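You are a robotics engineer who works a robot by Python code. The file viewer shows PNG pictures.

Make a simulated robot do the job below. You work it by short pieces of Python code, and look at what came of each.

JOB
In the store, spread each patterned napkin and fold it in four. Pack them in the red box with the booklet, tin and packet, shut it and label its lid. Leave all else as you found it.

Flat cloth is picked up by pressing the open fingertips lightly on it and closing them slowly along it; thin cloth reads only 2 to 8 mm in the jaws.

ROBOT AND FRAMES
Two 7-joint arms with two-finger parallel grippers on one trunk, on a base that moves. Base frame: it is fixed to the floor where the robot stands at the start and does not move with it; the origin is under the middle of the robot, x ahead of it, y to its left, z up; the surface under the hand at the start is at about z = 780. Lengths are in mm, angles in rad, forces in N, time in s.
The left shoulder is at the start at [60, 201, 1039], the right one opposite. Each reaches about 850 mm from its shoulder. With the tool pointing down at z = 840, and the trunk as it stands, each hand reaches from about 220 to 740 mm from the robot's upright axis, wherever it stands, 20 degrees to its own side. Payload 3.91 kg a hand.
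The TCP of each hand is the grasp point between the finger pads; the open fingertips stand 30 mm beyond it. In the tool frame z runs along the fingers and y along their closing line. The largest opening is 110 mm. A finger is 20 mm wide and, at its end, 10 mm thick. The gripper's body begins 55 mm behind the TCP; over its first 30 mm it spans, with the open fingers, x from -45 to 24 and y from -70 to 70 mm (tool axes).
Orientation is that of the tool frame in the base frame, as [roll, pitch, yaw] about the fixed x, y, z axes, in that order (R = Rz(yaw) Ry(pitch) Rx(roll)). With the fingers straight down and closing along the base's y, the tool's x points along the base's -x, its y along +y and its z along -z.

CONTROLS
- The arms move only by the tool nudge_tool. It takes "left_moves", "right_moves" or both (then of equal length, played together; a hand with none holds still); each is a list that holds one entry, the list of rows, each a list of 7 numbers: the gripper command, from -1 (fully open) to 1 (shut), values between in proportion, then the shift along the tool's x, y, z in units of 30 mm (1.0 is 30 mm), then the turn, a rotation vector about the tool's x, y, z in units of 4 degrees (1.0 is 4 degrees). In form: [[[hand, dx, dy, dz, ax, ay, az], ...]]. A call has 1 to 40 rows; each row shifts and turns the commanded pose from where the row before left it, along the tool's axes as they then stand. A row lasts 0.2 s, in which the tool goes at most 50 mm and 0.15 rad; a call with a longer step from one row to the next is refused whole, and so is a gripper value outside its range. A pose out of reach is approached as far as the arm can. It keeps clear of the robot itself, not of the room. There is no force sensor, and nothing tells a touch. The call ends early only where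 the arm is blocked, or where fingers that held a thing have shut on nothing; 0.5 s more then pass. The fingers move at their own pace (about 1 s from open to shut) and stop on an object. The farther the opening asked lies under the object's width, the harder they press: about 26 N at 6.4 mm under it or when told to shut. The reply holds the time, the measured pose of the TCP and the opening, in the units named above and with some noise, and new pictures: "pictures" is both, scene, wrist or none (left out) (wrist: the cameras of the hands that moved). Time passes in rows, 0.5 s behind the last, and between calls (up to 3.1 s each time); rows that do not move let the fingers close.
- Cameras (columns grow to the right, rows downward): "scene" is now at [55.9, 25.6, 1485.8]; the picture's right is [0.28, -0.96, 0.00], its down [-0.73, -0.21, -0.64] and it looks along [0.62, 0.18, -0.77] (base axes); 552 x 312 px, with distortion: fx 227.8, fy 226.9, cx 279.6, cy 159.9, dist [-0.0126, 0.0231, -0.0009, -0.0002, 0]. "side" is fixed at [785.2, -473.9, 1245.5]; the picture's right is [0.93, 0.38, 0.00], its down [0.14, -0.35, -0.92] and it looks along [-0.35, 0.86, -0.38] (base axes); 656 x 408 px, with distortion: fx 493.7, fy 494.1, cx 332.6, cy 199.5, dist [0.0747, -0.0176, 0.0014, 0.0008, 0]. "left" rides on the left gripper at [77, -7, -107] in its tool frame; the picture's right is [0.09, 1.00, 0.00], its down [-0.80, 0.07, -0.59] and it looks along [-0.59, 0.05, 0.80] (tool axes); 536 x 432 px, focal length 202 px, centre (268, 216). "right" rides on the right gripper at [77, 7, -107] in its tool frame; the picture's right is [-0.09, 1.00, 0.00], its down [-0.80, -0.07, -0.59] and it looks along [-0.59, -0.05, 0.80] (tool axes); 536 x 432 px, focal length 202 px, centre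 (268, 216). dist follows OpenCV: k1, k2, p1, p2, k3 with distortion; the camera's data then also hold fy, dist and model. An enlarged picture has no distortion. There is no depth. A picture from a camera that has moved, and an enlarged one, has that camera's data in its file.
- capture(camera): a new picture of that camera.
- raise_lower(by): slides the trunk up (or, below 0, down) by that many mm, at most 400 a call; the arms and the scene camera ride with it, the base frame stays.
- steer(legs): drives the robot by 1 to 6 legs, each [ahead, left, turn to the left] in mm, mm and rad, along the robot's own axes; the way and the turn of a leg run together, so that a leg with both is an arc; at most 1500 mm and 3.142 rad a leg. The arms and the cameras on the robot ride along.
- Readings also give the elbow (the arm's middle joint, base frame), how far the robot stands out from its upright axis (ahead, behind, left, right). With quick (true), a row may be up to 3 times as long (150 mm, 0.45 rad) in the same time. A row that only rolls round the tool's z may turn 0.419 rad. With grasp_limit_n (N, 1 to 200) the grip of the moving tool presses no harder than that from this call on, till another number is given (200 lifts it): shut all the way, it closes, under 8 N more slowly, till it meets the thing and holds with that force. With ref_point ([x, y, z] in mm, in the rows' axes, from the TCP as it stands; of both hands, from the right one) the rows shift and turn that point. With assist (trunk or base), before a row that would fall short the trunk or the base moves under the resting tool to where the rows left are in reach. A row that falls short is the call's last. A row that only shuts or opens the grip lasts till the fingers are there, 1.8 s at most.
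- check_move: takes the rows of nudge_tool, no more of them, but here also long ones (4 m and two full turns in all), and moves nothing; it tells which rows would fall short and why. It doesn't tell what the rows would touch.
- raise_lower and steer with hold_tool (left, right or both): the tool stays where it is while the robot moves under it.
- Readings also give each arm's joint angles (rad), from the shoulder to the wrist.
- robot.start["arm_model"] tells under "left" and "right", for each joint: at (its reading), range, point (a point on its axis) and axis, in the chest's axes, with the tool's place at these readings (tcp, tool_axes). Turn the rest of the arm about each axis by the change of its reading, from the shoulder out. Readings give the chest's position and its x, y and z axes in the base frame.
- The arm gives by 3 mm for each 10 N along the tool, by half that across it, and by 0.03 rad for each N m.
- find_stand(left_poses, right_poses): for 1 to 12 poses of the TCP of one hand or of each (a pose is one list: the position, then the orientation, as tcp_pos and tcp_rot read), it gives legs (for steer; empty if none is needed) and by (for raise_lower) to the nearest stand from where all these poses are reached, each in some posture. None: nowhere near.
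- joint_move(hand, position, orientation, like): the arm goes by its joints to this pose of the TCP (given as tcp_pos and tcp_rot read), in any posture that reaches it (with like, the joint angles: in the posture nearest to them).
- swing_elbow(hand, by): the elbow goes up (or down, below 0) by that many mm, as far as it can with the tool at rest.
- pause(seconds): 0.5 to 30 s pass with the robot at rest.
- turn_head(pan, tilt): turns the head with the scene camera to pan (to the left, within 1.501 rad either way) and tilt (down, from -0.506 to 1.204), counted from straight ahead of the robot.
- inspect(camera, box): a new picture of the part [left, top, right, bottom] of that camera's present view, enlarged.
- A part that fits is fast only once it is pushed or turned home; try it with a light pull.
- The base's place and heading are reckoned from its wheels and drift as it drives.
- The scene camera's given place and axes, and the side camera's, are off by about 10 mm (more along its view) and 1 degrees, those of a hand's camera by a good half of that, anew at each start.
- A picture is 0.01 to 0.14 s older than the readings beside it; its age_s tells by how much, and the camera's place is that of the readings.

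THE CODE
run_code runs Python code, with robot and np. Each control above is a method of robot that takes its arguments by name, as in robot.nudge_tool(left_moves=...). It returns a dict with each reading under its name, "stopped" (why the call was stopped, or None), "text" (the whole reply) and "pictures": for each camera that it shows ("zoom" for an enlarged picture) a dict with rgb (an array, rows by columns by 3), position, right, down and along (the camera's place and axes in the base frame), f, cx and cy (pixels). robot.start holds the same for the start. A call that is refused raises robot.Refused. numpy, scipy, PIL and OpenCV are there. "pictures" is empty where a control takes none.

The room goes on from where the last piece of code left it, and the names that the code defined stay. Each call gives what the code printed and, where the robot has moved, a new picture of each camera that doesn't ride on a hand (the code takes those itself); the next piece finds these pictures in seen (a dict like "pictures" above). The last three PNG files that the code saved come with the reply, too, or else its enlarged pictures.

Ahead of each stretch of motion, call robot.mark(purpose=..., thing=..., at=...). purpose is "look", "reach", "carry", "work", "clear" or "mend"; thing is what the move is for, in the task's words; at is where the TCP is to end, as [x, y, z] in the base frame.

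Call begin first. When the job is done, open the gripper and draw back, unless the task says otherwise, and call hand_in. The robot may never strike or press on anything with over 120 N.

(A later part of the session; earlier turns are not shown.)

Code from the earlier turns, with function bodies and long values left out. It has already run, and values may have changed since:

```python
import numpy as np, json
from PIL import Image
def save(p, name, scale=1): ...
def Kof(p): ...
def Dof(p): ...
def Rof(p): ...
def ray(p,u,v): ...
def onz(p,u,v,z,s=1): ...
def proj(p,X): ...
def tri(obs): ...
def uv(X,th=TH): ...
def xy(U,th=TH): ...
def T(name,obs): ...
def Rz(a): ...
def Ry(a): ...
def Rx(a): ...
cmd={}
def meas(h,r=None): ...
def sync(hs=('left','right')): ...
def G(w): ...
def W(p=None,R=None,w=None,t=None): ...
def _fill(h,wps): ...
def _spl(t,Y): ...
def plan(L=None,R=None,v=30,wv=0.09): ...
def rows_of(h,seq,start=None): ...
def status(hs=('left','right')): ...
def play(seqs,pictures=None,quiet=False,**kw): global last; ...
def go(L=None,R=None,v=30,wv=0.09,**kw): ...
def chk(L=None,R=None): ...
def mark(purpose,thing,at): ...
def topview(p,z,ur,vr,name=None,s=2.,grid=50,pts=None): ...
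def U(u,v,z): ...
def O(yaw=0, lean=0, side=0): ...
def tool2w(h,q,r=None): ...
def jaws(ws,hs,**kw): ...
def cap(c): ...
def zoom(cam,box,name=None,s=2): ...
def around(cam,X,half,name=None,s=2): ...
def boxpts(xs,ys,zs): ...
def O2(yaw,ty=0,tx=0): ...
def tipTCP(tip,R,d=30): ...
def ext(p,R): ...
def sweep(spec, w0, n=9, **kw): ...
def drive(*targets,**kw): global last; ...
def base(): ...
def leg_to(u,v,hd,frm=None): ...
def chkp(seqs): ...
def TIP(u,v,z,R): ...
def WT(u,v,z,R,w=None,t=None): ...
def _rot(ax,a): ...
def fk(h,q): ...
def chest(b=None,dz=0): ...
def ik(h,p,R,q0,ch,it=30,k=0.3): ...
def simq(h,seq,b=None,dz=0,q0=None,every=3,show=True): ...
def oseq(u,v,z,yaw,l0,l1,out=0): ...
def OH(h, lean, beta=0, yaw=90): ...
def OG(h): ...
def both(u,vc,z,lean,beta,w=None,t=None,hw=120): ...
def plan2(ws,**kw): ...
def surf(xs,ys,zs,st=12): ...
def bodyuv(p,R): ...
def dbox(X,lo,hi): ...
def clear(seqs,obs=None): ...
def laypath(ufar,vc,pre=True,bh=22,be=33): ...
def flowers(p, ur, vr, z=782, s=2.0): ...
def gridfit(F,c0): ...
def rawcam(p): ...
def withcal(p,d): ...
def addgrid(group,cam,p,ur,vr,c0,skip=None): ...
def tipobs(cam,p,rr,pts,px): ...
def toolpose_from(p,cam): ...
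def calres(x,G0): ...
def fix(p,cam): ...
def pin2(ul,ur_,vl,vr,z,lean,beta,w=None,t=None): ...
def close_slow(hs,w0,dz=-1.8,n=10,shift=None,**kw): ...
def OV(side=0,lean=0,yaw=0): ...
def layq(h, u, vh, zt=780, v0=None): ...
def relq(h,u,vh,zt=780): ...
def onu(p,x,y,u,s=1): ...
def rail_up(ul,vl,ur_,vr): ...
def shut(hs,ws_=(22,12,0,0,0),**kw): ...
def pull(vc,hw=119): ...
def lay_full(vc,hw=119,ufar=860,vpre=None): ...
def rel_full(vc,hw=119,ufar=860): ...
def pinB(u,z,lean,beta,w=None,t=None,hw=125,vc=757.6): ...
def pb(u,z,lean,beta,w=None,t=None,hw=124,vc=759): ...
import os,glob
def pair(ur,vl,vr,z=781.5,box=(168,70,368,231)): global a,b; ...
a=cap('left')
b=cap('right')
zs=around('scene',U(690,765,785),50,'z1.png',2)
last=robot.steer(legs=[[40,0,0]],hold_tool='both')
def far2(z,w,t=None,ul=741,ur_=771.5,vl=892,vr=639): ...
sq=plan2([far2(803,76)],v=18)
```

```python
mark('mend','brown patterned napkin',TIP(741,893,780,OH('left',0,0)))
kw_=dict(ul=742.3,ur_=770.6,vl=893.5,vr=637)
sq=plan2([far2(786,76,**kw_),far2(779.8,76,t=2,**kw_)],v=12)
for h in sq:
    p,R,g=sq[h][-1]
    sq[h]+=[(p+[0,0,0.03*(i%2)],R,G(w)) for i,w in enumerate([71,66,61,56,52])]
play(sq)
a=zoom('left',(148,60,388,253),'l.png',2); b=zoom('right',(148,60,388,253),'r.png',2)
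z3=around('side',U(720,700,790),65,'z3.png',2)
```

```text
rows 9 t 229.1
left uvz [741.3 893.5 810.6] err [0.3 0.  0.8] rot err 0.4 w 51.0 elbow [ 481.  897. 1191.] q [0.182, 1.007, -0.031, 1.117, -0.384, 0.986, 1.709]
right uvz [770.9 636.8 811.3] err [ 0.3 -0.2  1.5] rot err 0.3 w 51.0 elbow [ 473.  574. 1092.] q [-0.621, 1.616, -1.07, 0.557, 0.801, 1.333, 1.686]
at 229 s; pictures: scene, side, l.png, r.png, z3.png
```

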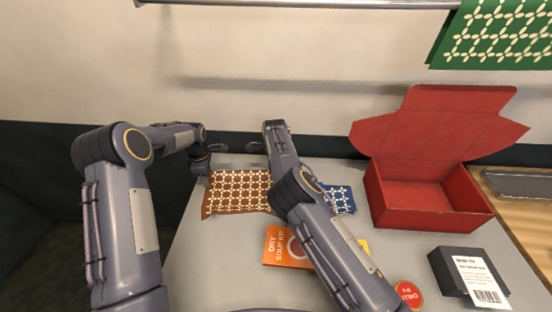

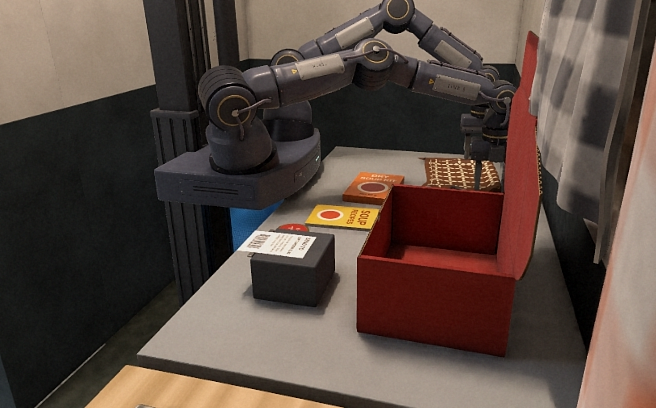

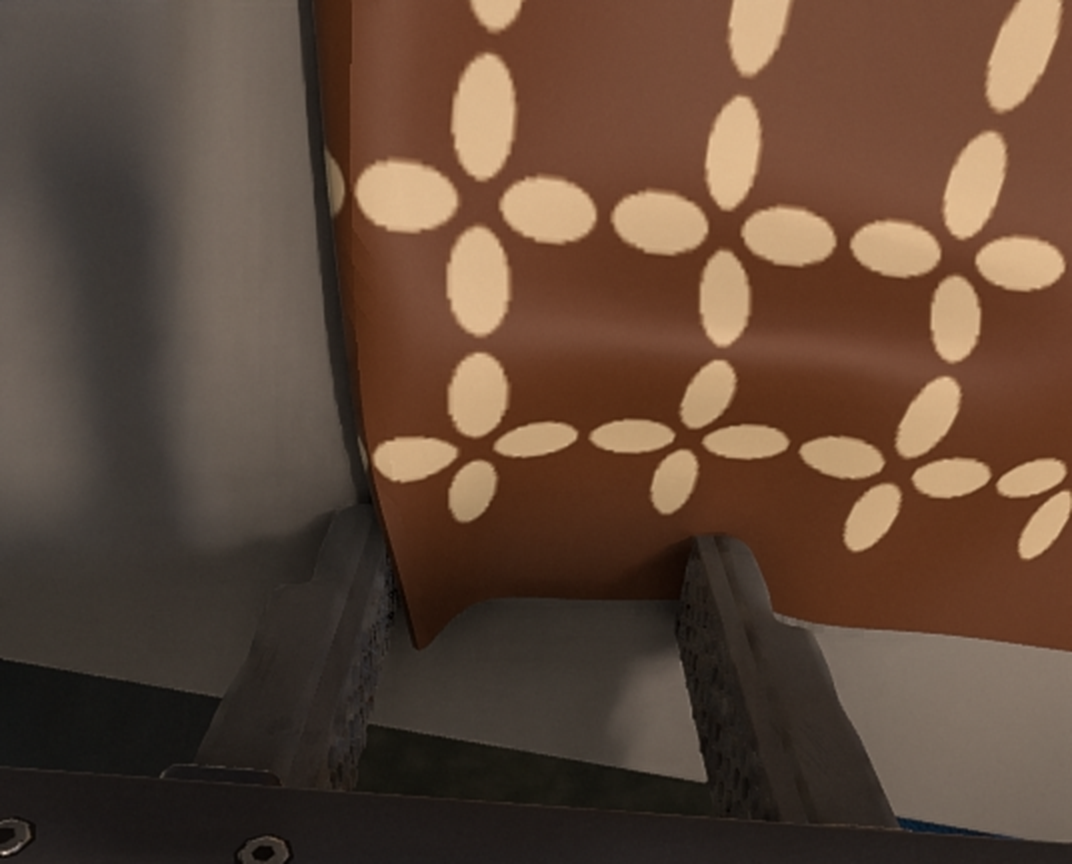

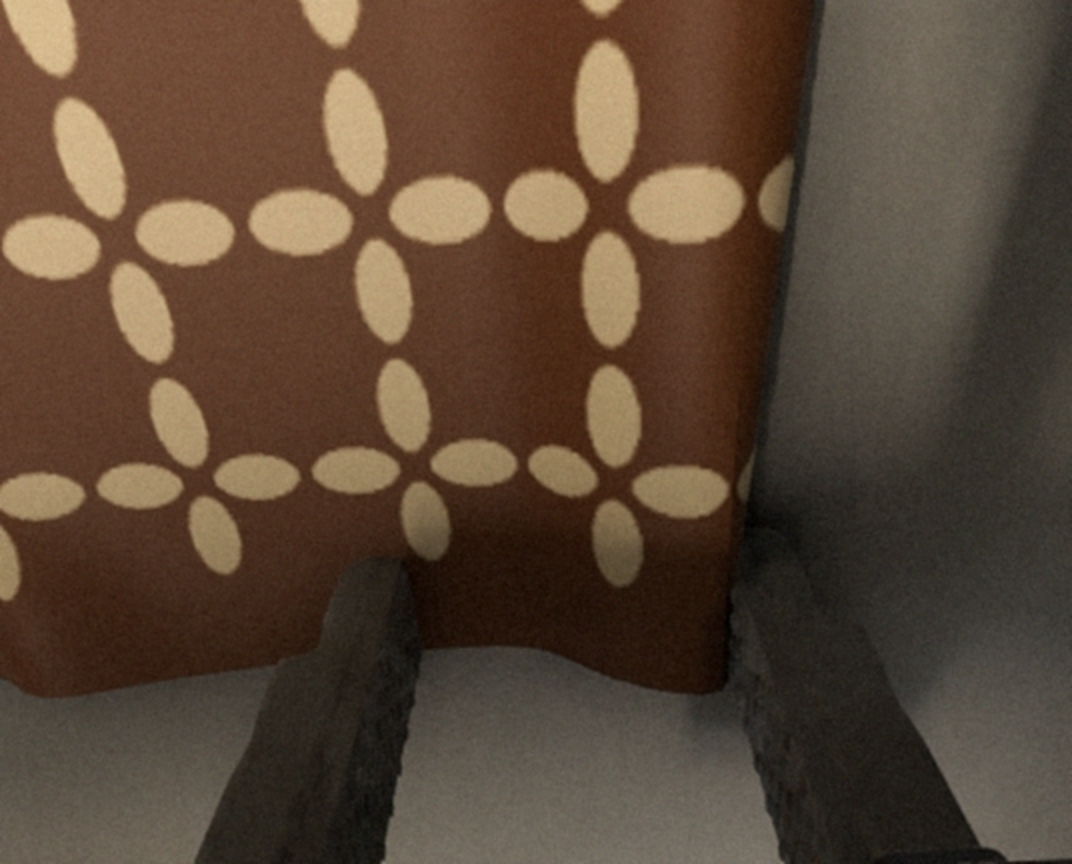

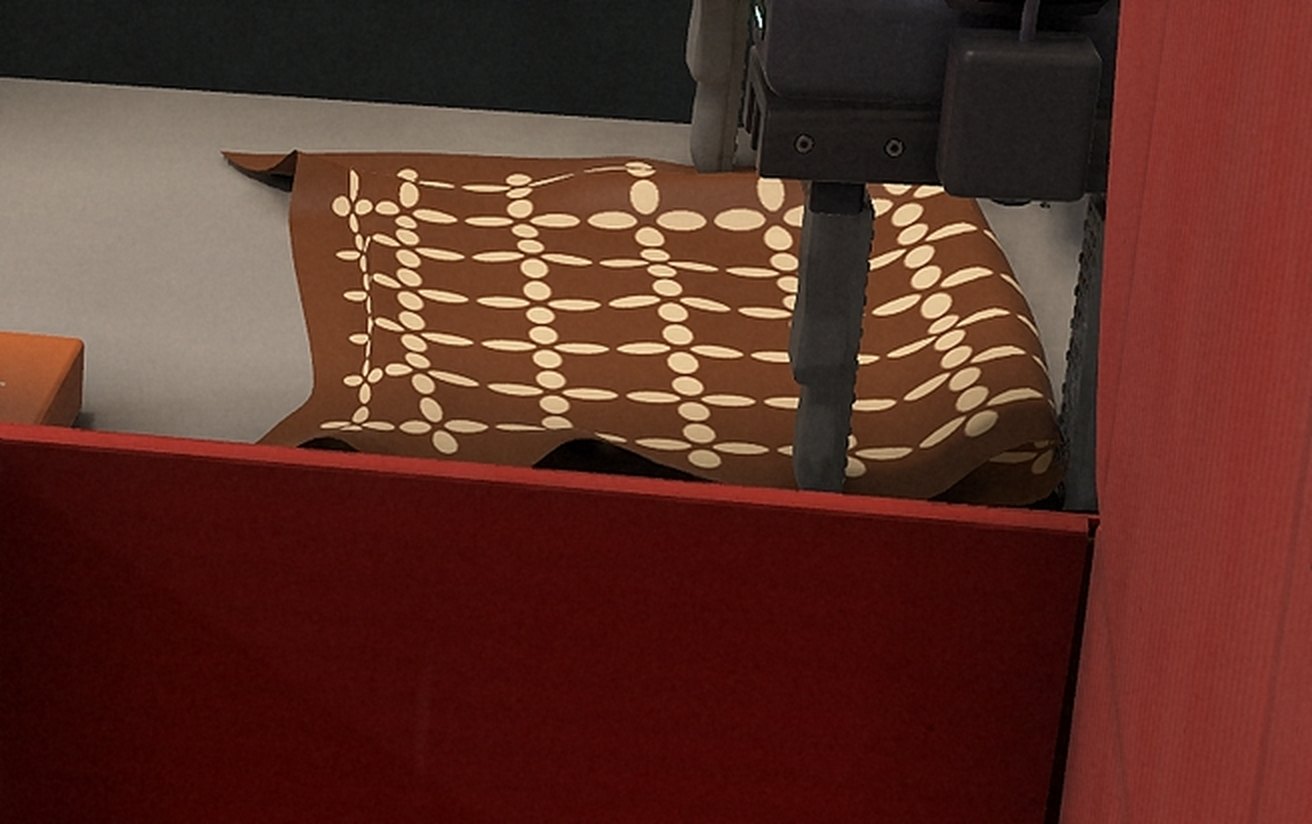

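```python
seqs={}
for h in ('left','right'):
    p,R=cmd[h]
    seqs[h]=[(p+[0,0,dz],R,G(w)) for w,dz in ((45,0.3),(38,0.6),(32,3),(25,5),(17,6),(0,6.5))]+[(p+[0,0,6.5],R,G(0))]
play(seqs)
a=zoom('left',(148,60,388,253),'l.png',2); b=zoom('right',(148,60,388,253),'r.png',2)
z3=around('side',U(720,700,790),65,'z3.png',2)
```

```text
rows 7 t 237.1
left uvz [741.3 893.5 815.8] err [ 0.3  0.  -0.5] rot err 0.2 w 2.0 elbow [ 478.  897. 1196.] q [0.176, 0.99, -0.035, 1.133, -0.382, 0.977, 1.71]
right uvz [770.9 636.7 816.1] err [ 0.3 -0.3 -0.2] rot err 0.3 w 2.2 elbow [ 470.  575. 1097.] q [-0.634, 1.602, -1.066, 0.581, 0.799, 1.326, 1.677]
at 237 s; pictures: scene, side, l.png, r.png, z3.png
```

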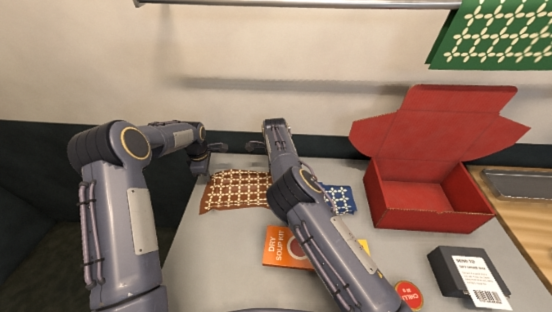

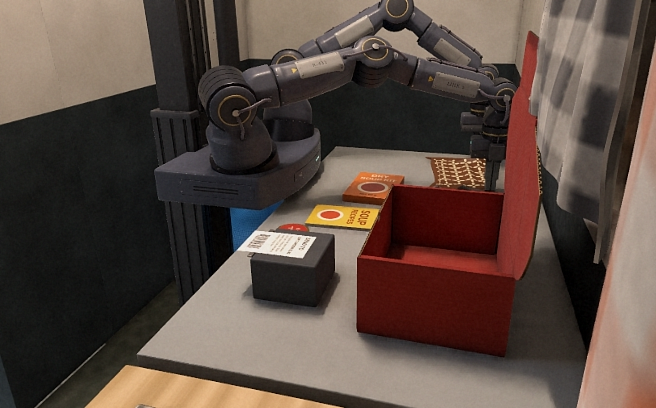

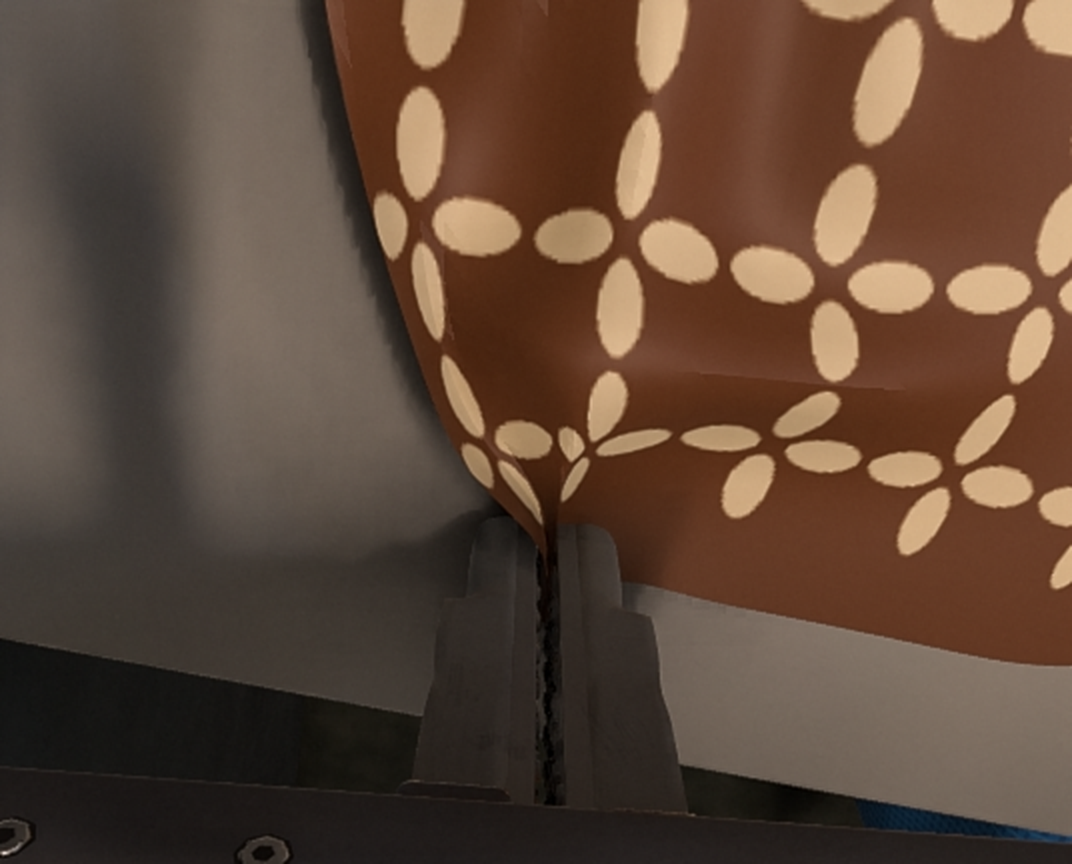

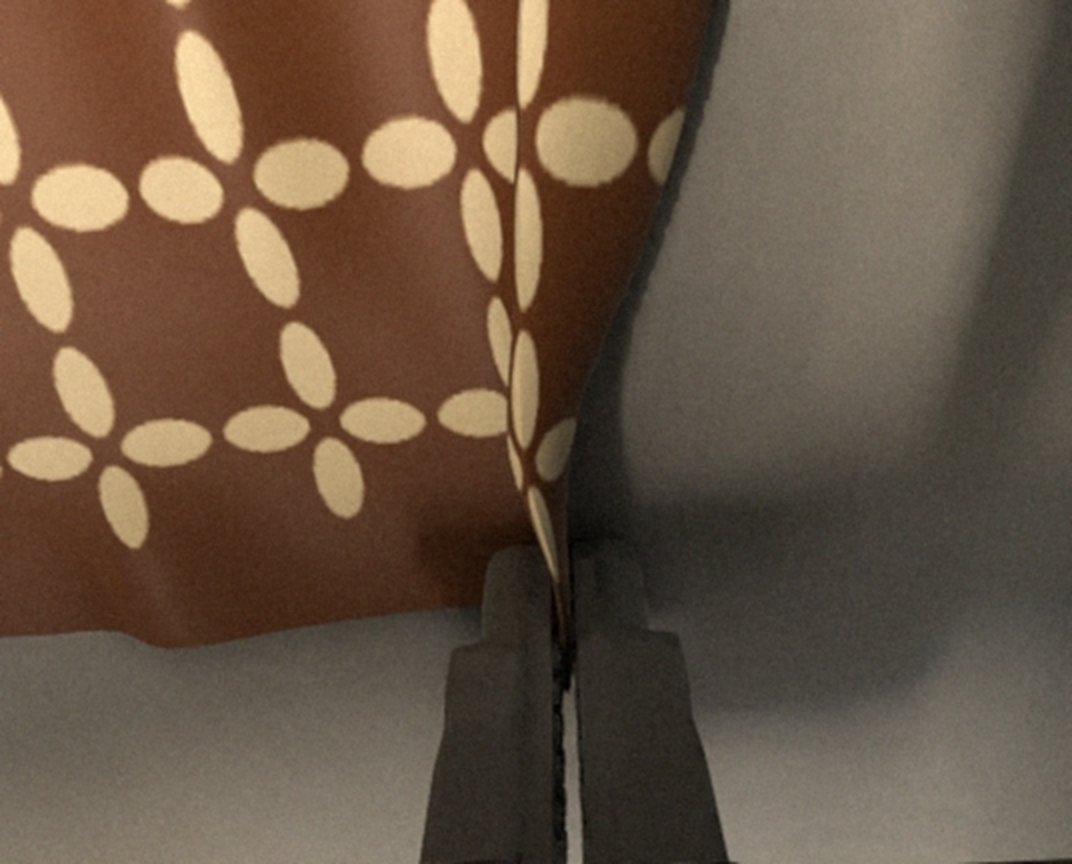

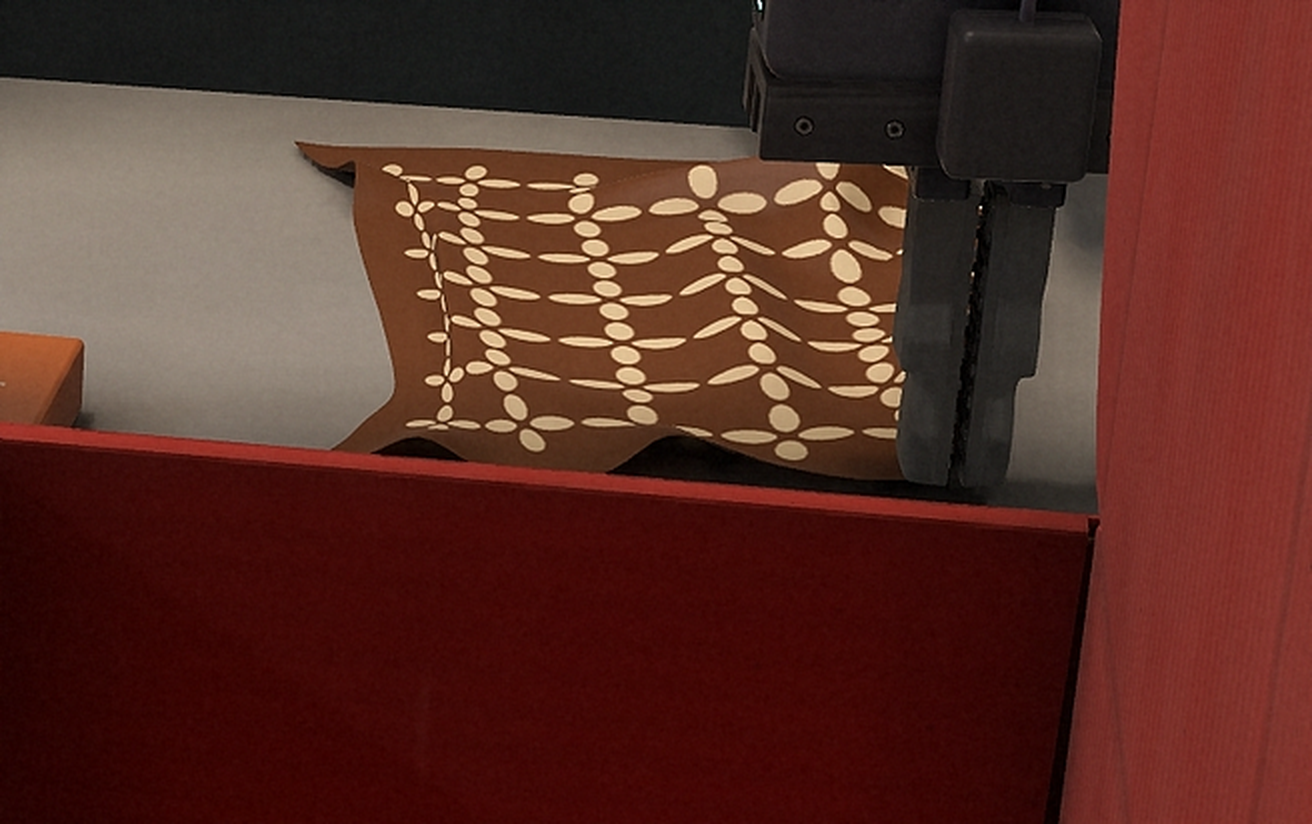

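```python
mark('mend','brown patterned napkin',TIP(640,888,990,OH('left',8,4)))
sq=plan2([pin2(728,752,892,636,815,1,0,0),pin2(680,688,889,633,858,3,1),pin2(645,647,888,632,892,5,2),pin2(641,642,888,632,912,5,2,t=2.5)],v=20)
clear(sq)
if 'every row' in chkp(sq): play(sq)
zs=around('scene',U(640,770,830),70,'z1.png',2)
z3=around('side',U(640,740,840),75,'z3.png',2)
```

```text
left clearance {}
  right clearance {}
11 rows: every row is in reach
rows 11 t 239.8
left uvz [639.  888.4 941.6] err [ 0.6 -0.7 -0.3] rot err 0.3 w 2.0 elbow [ 355.  915. 1311.] q [0.168, 0.482, 0.024, 1.628, -0.396, 0.93, 1.634]
right uvz [640.2 631.2 941.7] err [ 0.8  0.2 -0.2] rot err 0.2 w 2.2 elbow [ 325.  619. 1247.] q [-1.161, 1.222, -1.168, 1.401, 0.81, 1.159, 1.567]
at 240 s; pictures: scene, side, z1.png, z3.png
```

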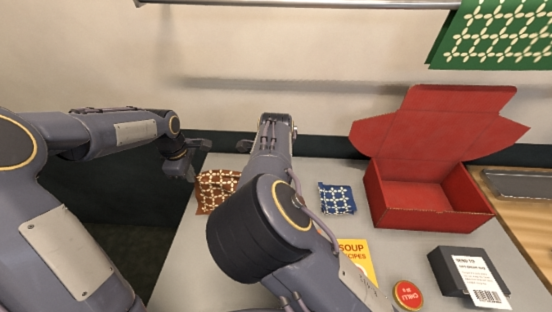

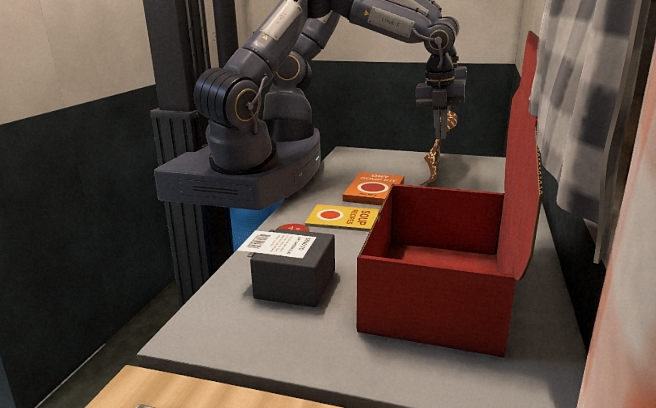

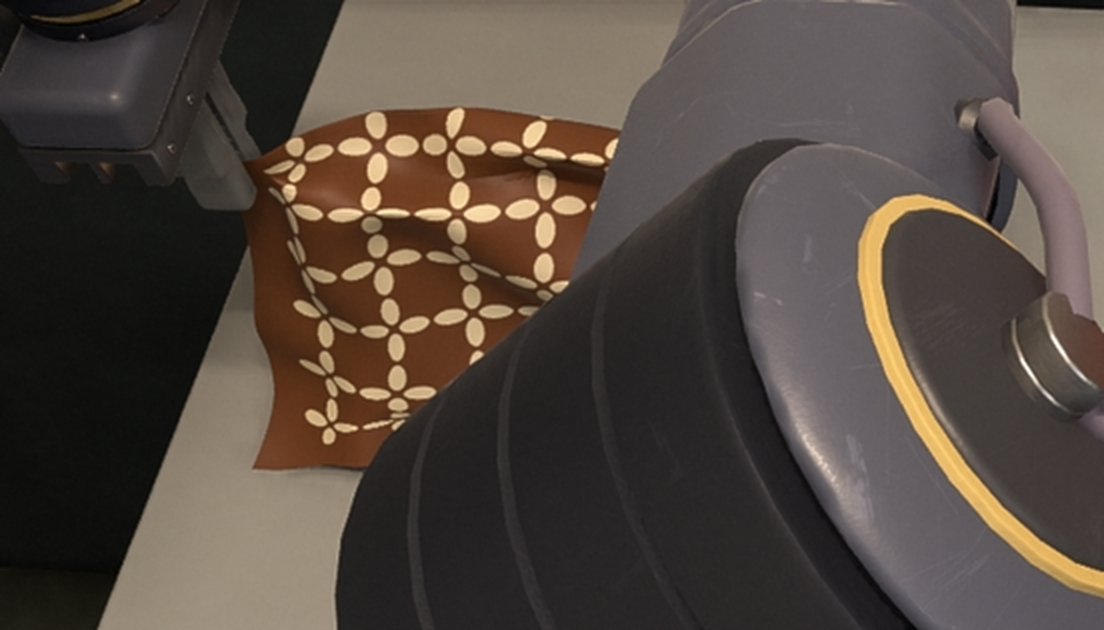

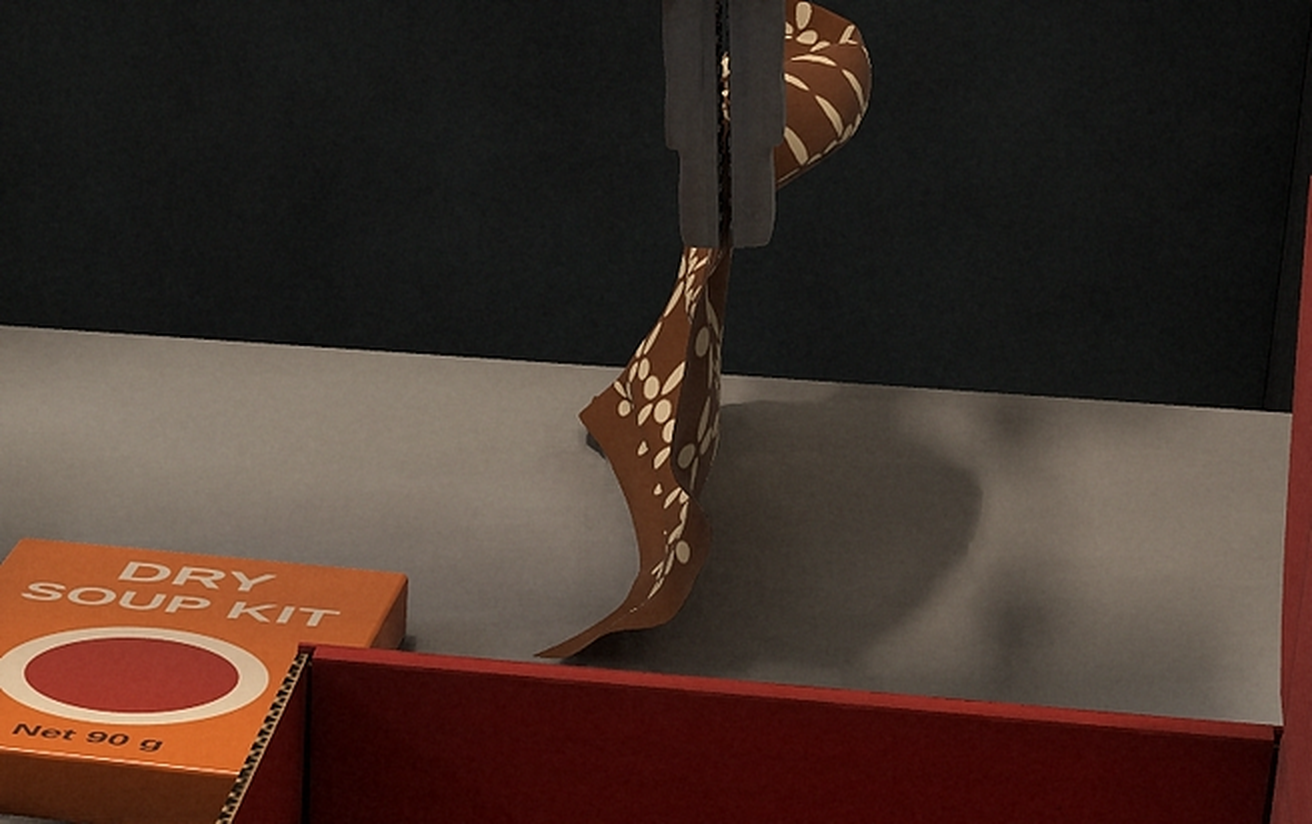

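```python
sq=plan2([pin2(640,641,889,631,945,6,3,0),pin2(638,639,890,630,975,7,3)],v=11)
if 'every row' in chkp(sq): play(sq)
zs=around('scene',U(640,770,880),80,'z1.png',2)
z3=around('side',U(640,740,870),85,'z3.png',2)
save(cap('left'),'l.png',2)
```

```text
6 rows: every row is in reach
rows 6 t 241.6
left uvz [ 634.8  891.2 1004.5] err [ 0.4 -0.4 -0.2] rot err 0.1 w 2.0 elbow [ 319.  913. 1328.] q [0.154, 0.367, 0.045, 1.585, -0.344, 1.052, 1.592]
right uvz [ 636.2  628.7 1004.7] err [ 0.8  0.3 -0. ] rot err 0.4 w 2.2 elbow [ 305.  601. 1274.] q [-1.211, 1.121, -1.225, 1.375, 0.745, 1.237, 1.6]
at 242 s; pictures: scene, side, z1.png, z3.png, l.png
```

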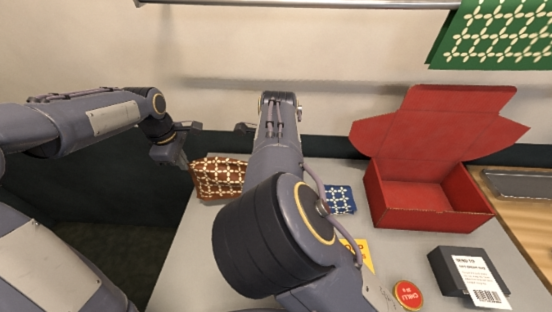

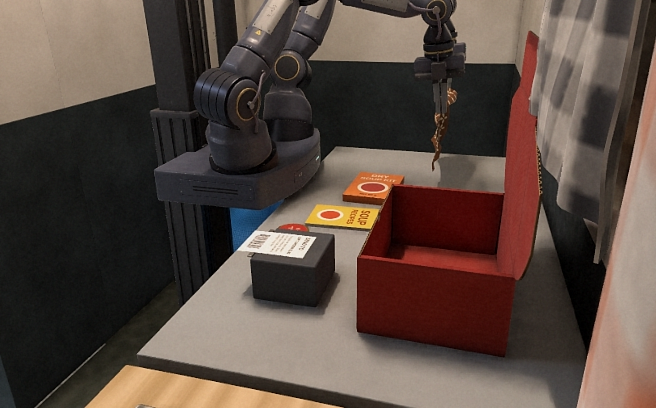

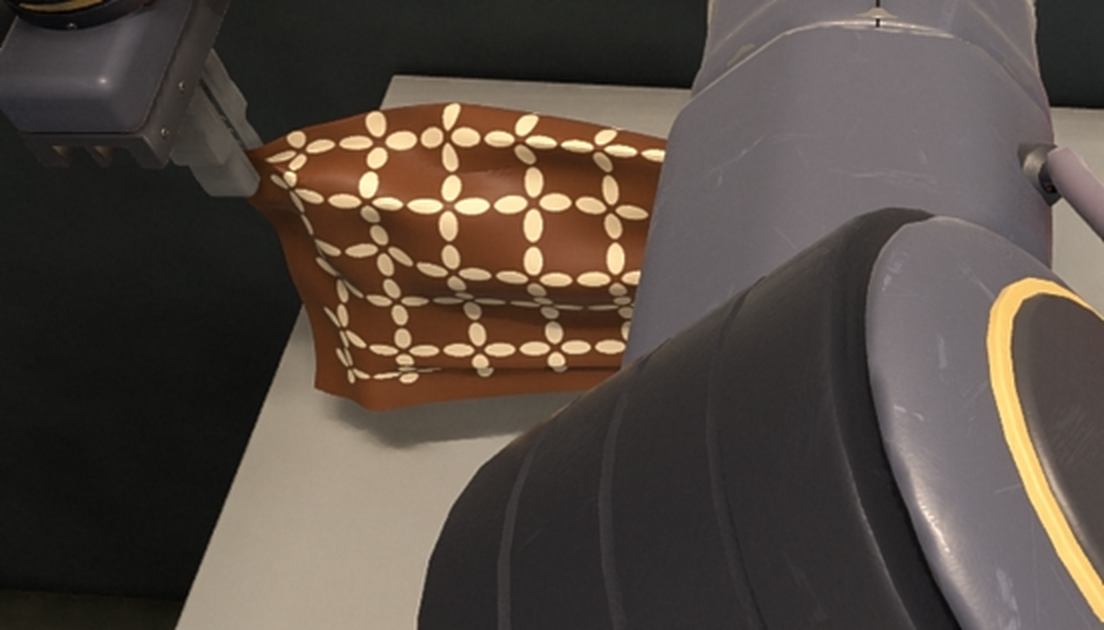

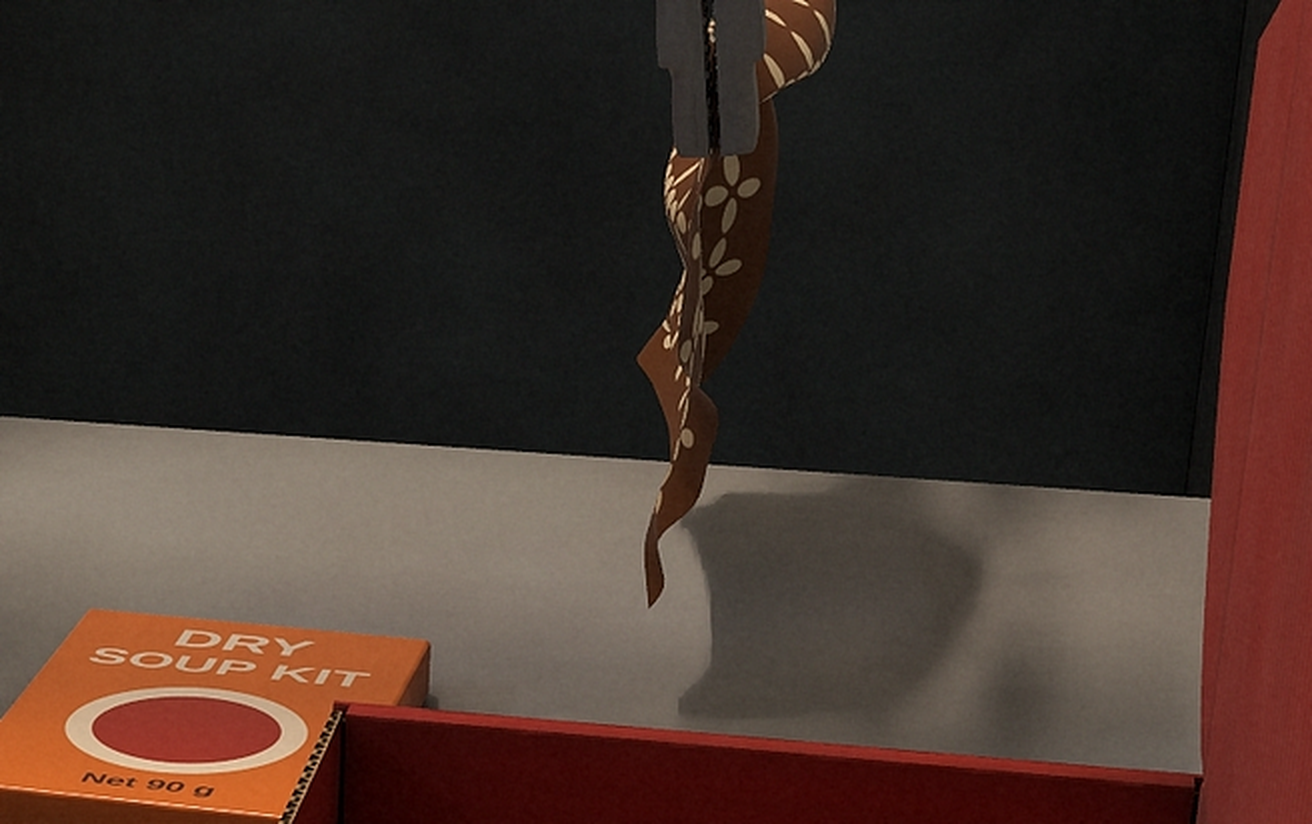

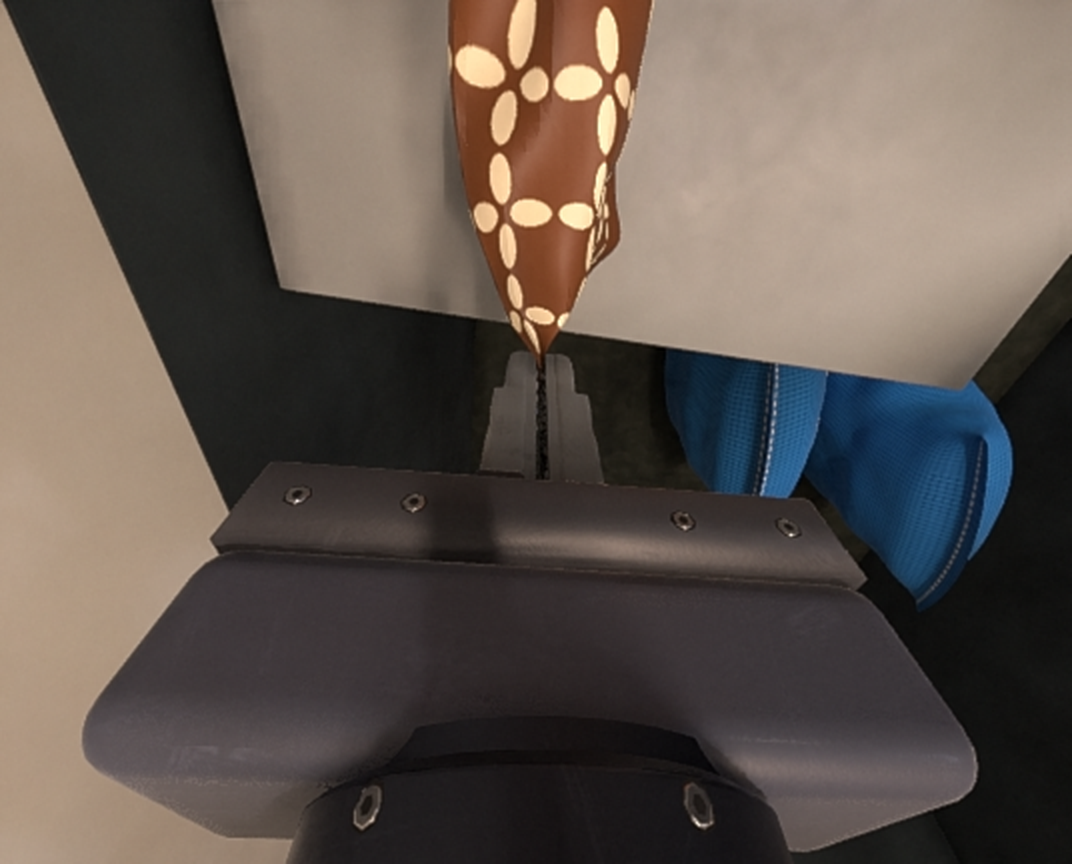

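```python
q1=around('scene',U(640,800,850),42,None)
s1=around('side',U(650,740,950),45,None)
last=robot.pause(seconds=3)
q2=around('scene',U(640,800,850),42,None)
s2=around('side',U(650,740,950),45,None)
Image.fromarray(np.vstack([np.array(q1['rgb']),np.array(q2['rgb'])]).astype(np.uint8)).resize((1104,1260),Image.LANCZOS).save('z1.png')
save(s2,'z3.png',2)
save(cap('right'),'r.png',2)
```

```text
at 245 s; pictures: scene, side, z1.png, z3.png, r.png
```

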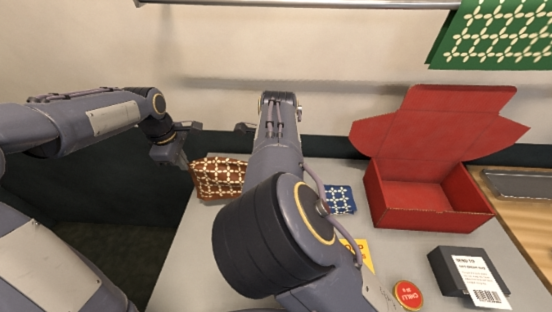

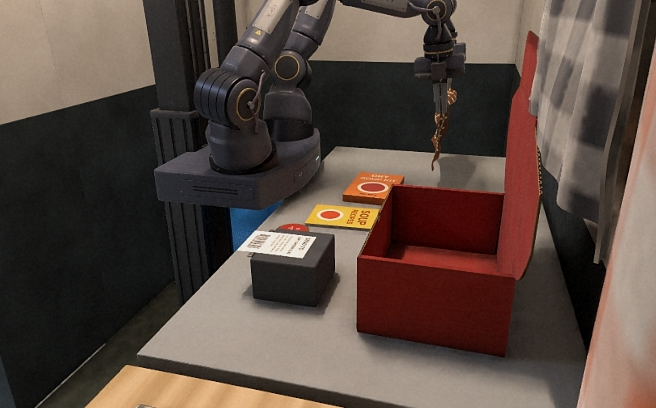

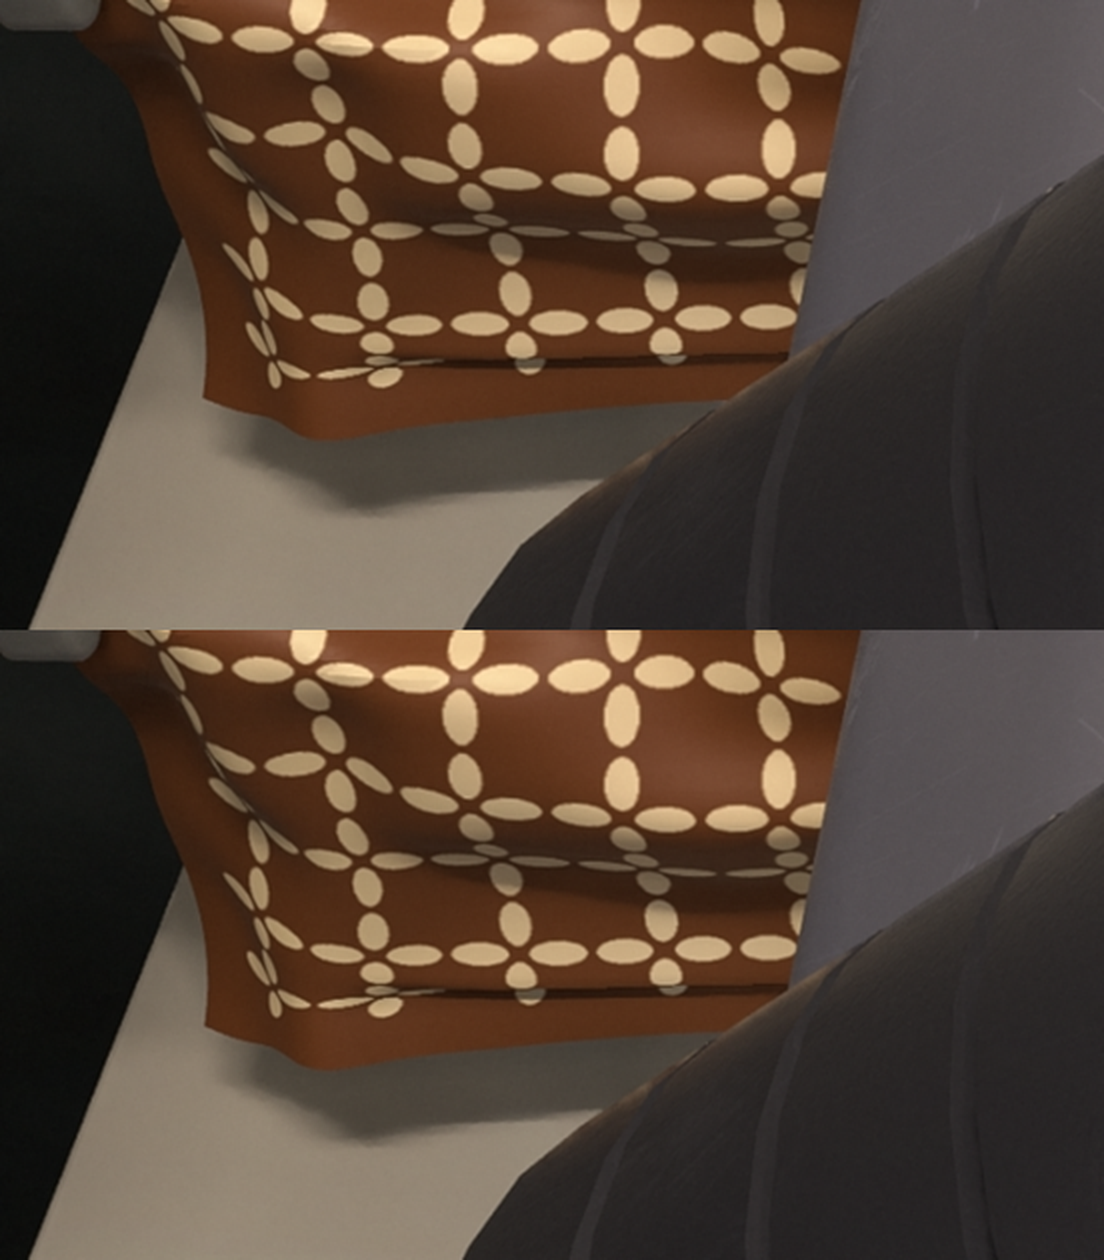

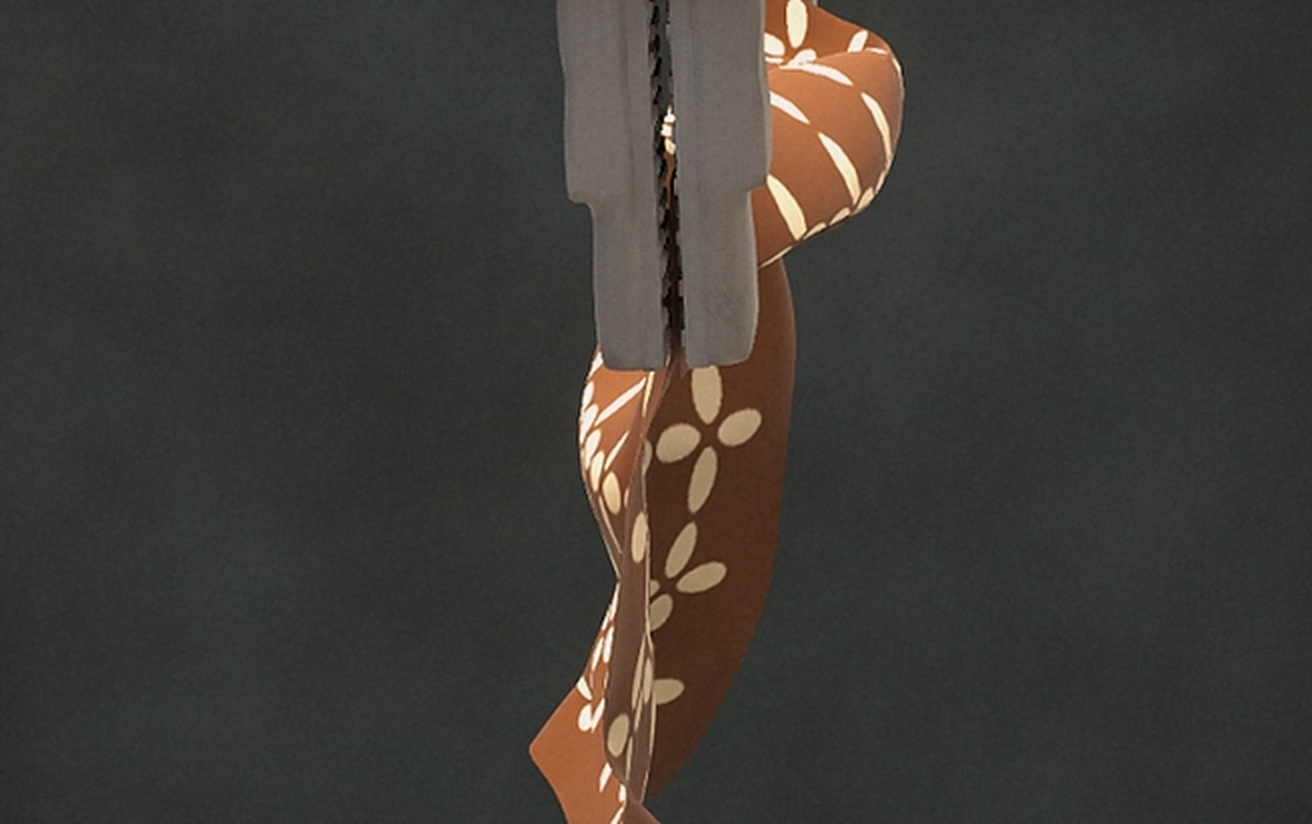

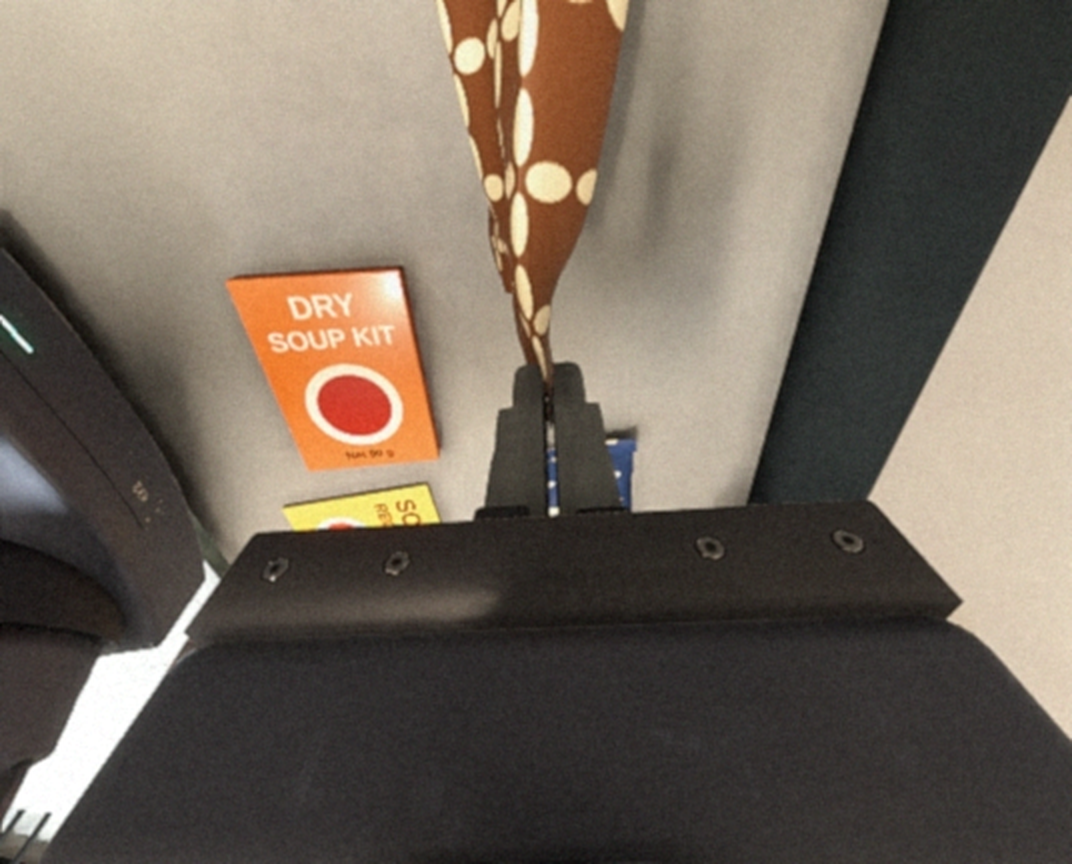

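```python
s2=around('side',U(642,660,960),26,'z3.png',2)
z1=zoom('left',(208,90,328,187),'l.png',2)
z2=zoom('right',(208,90,328,187),'r.png',2)
```

```text
at 245 s; pictures: z3.png, l.png, r.png
```

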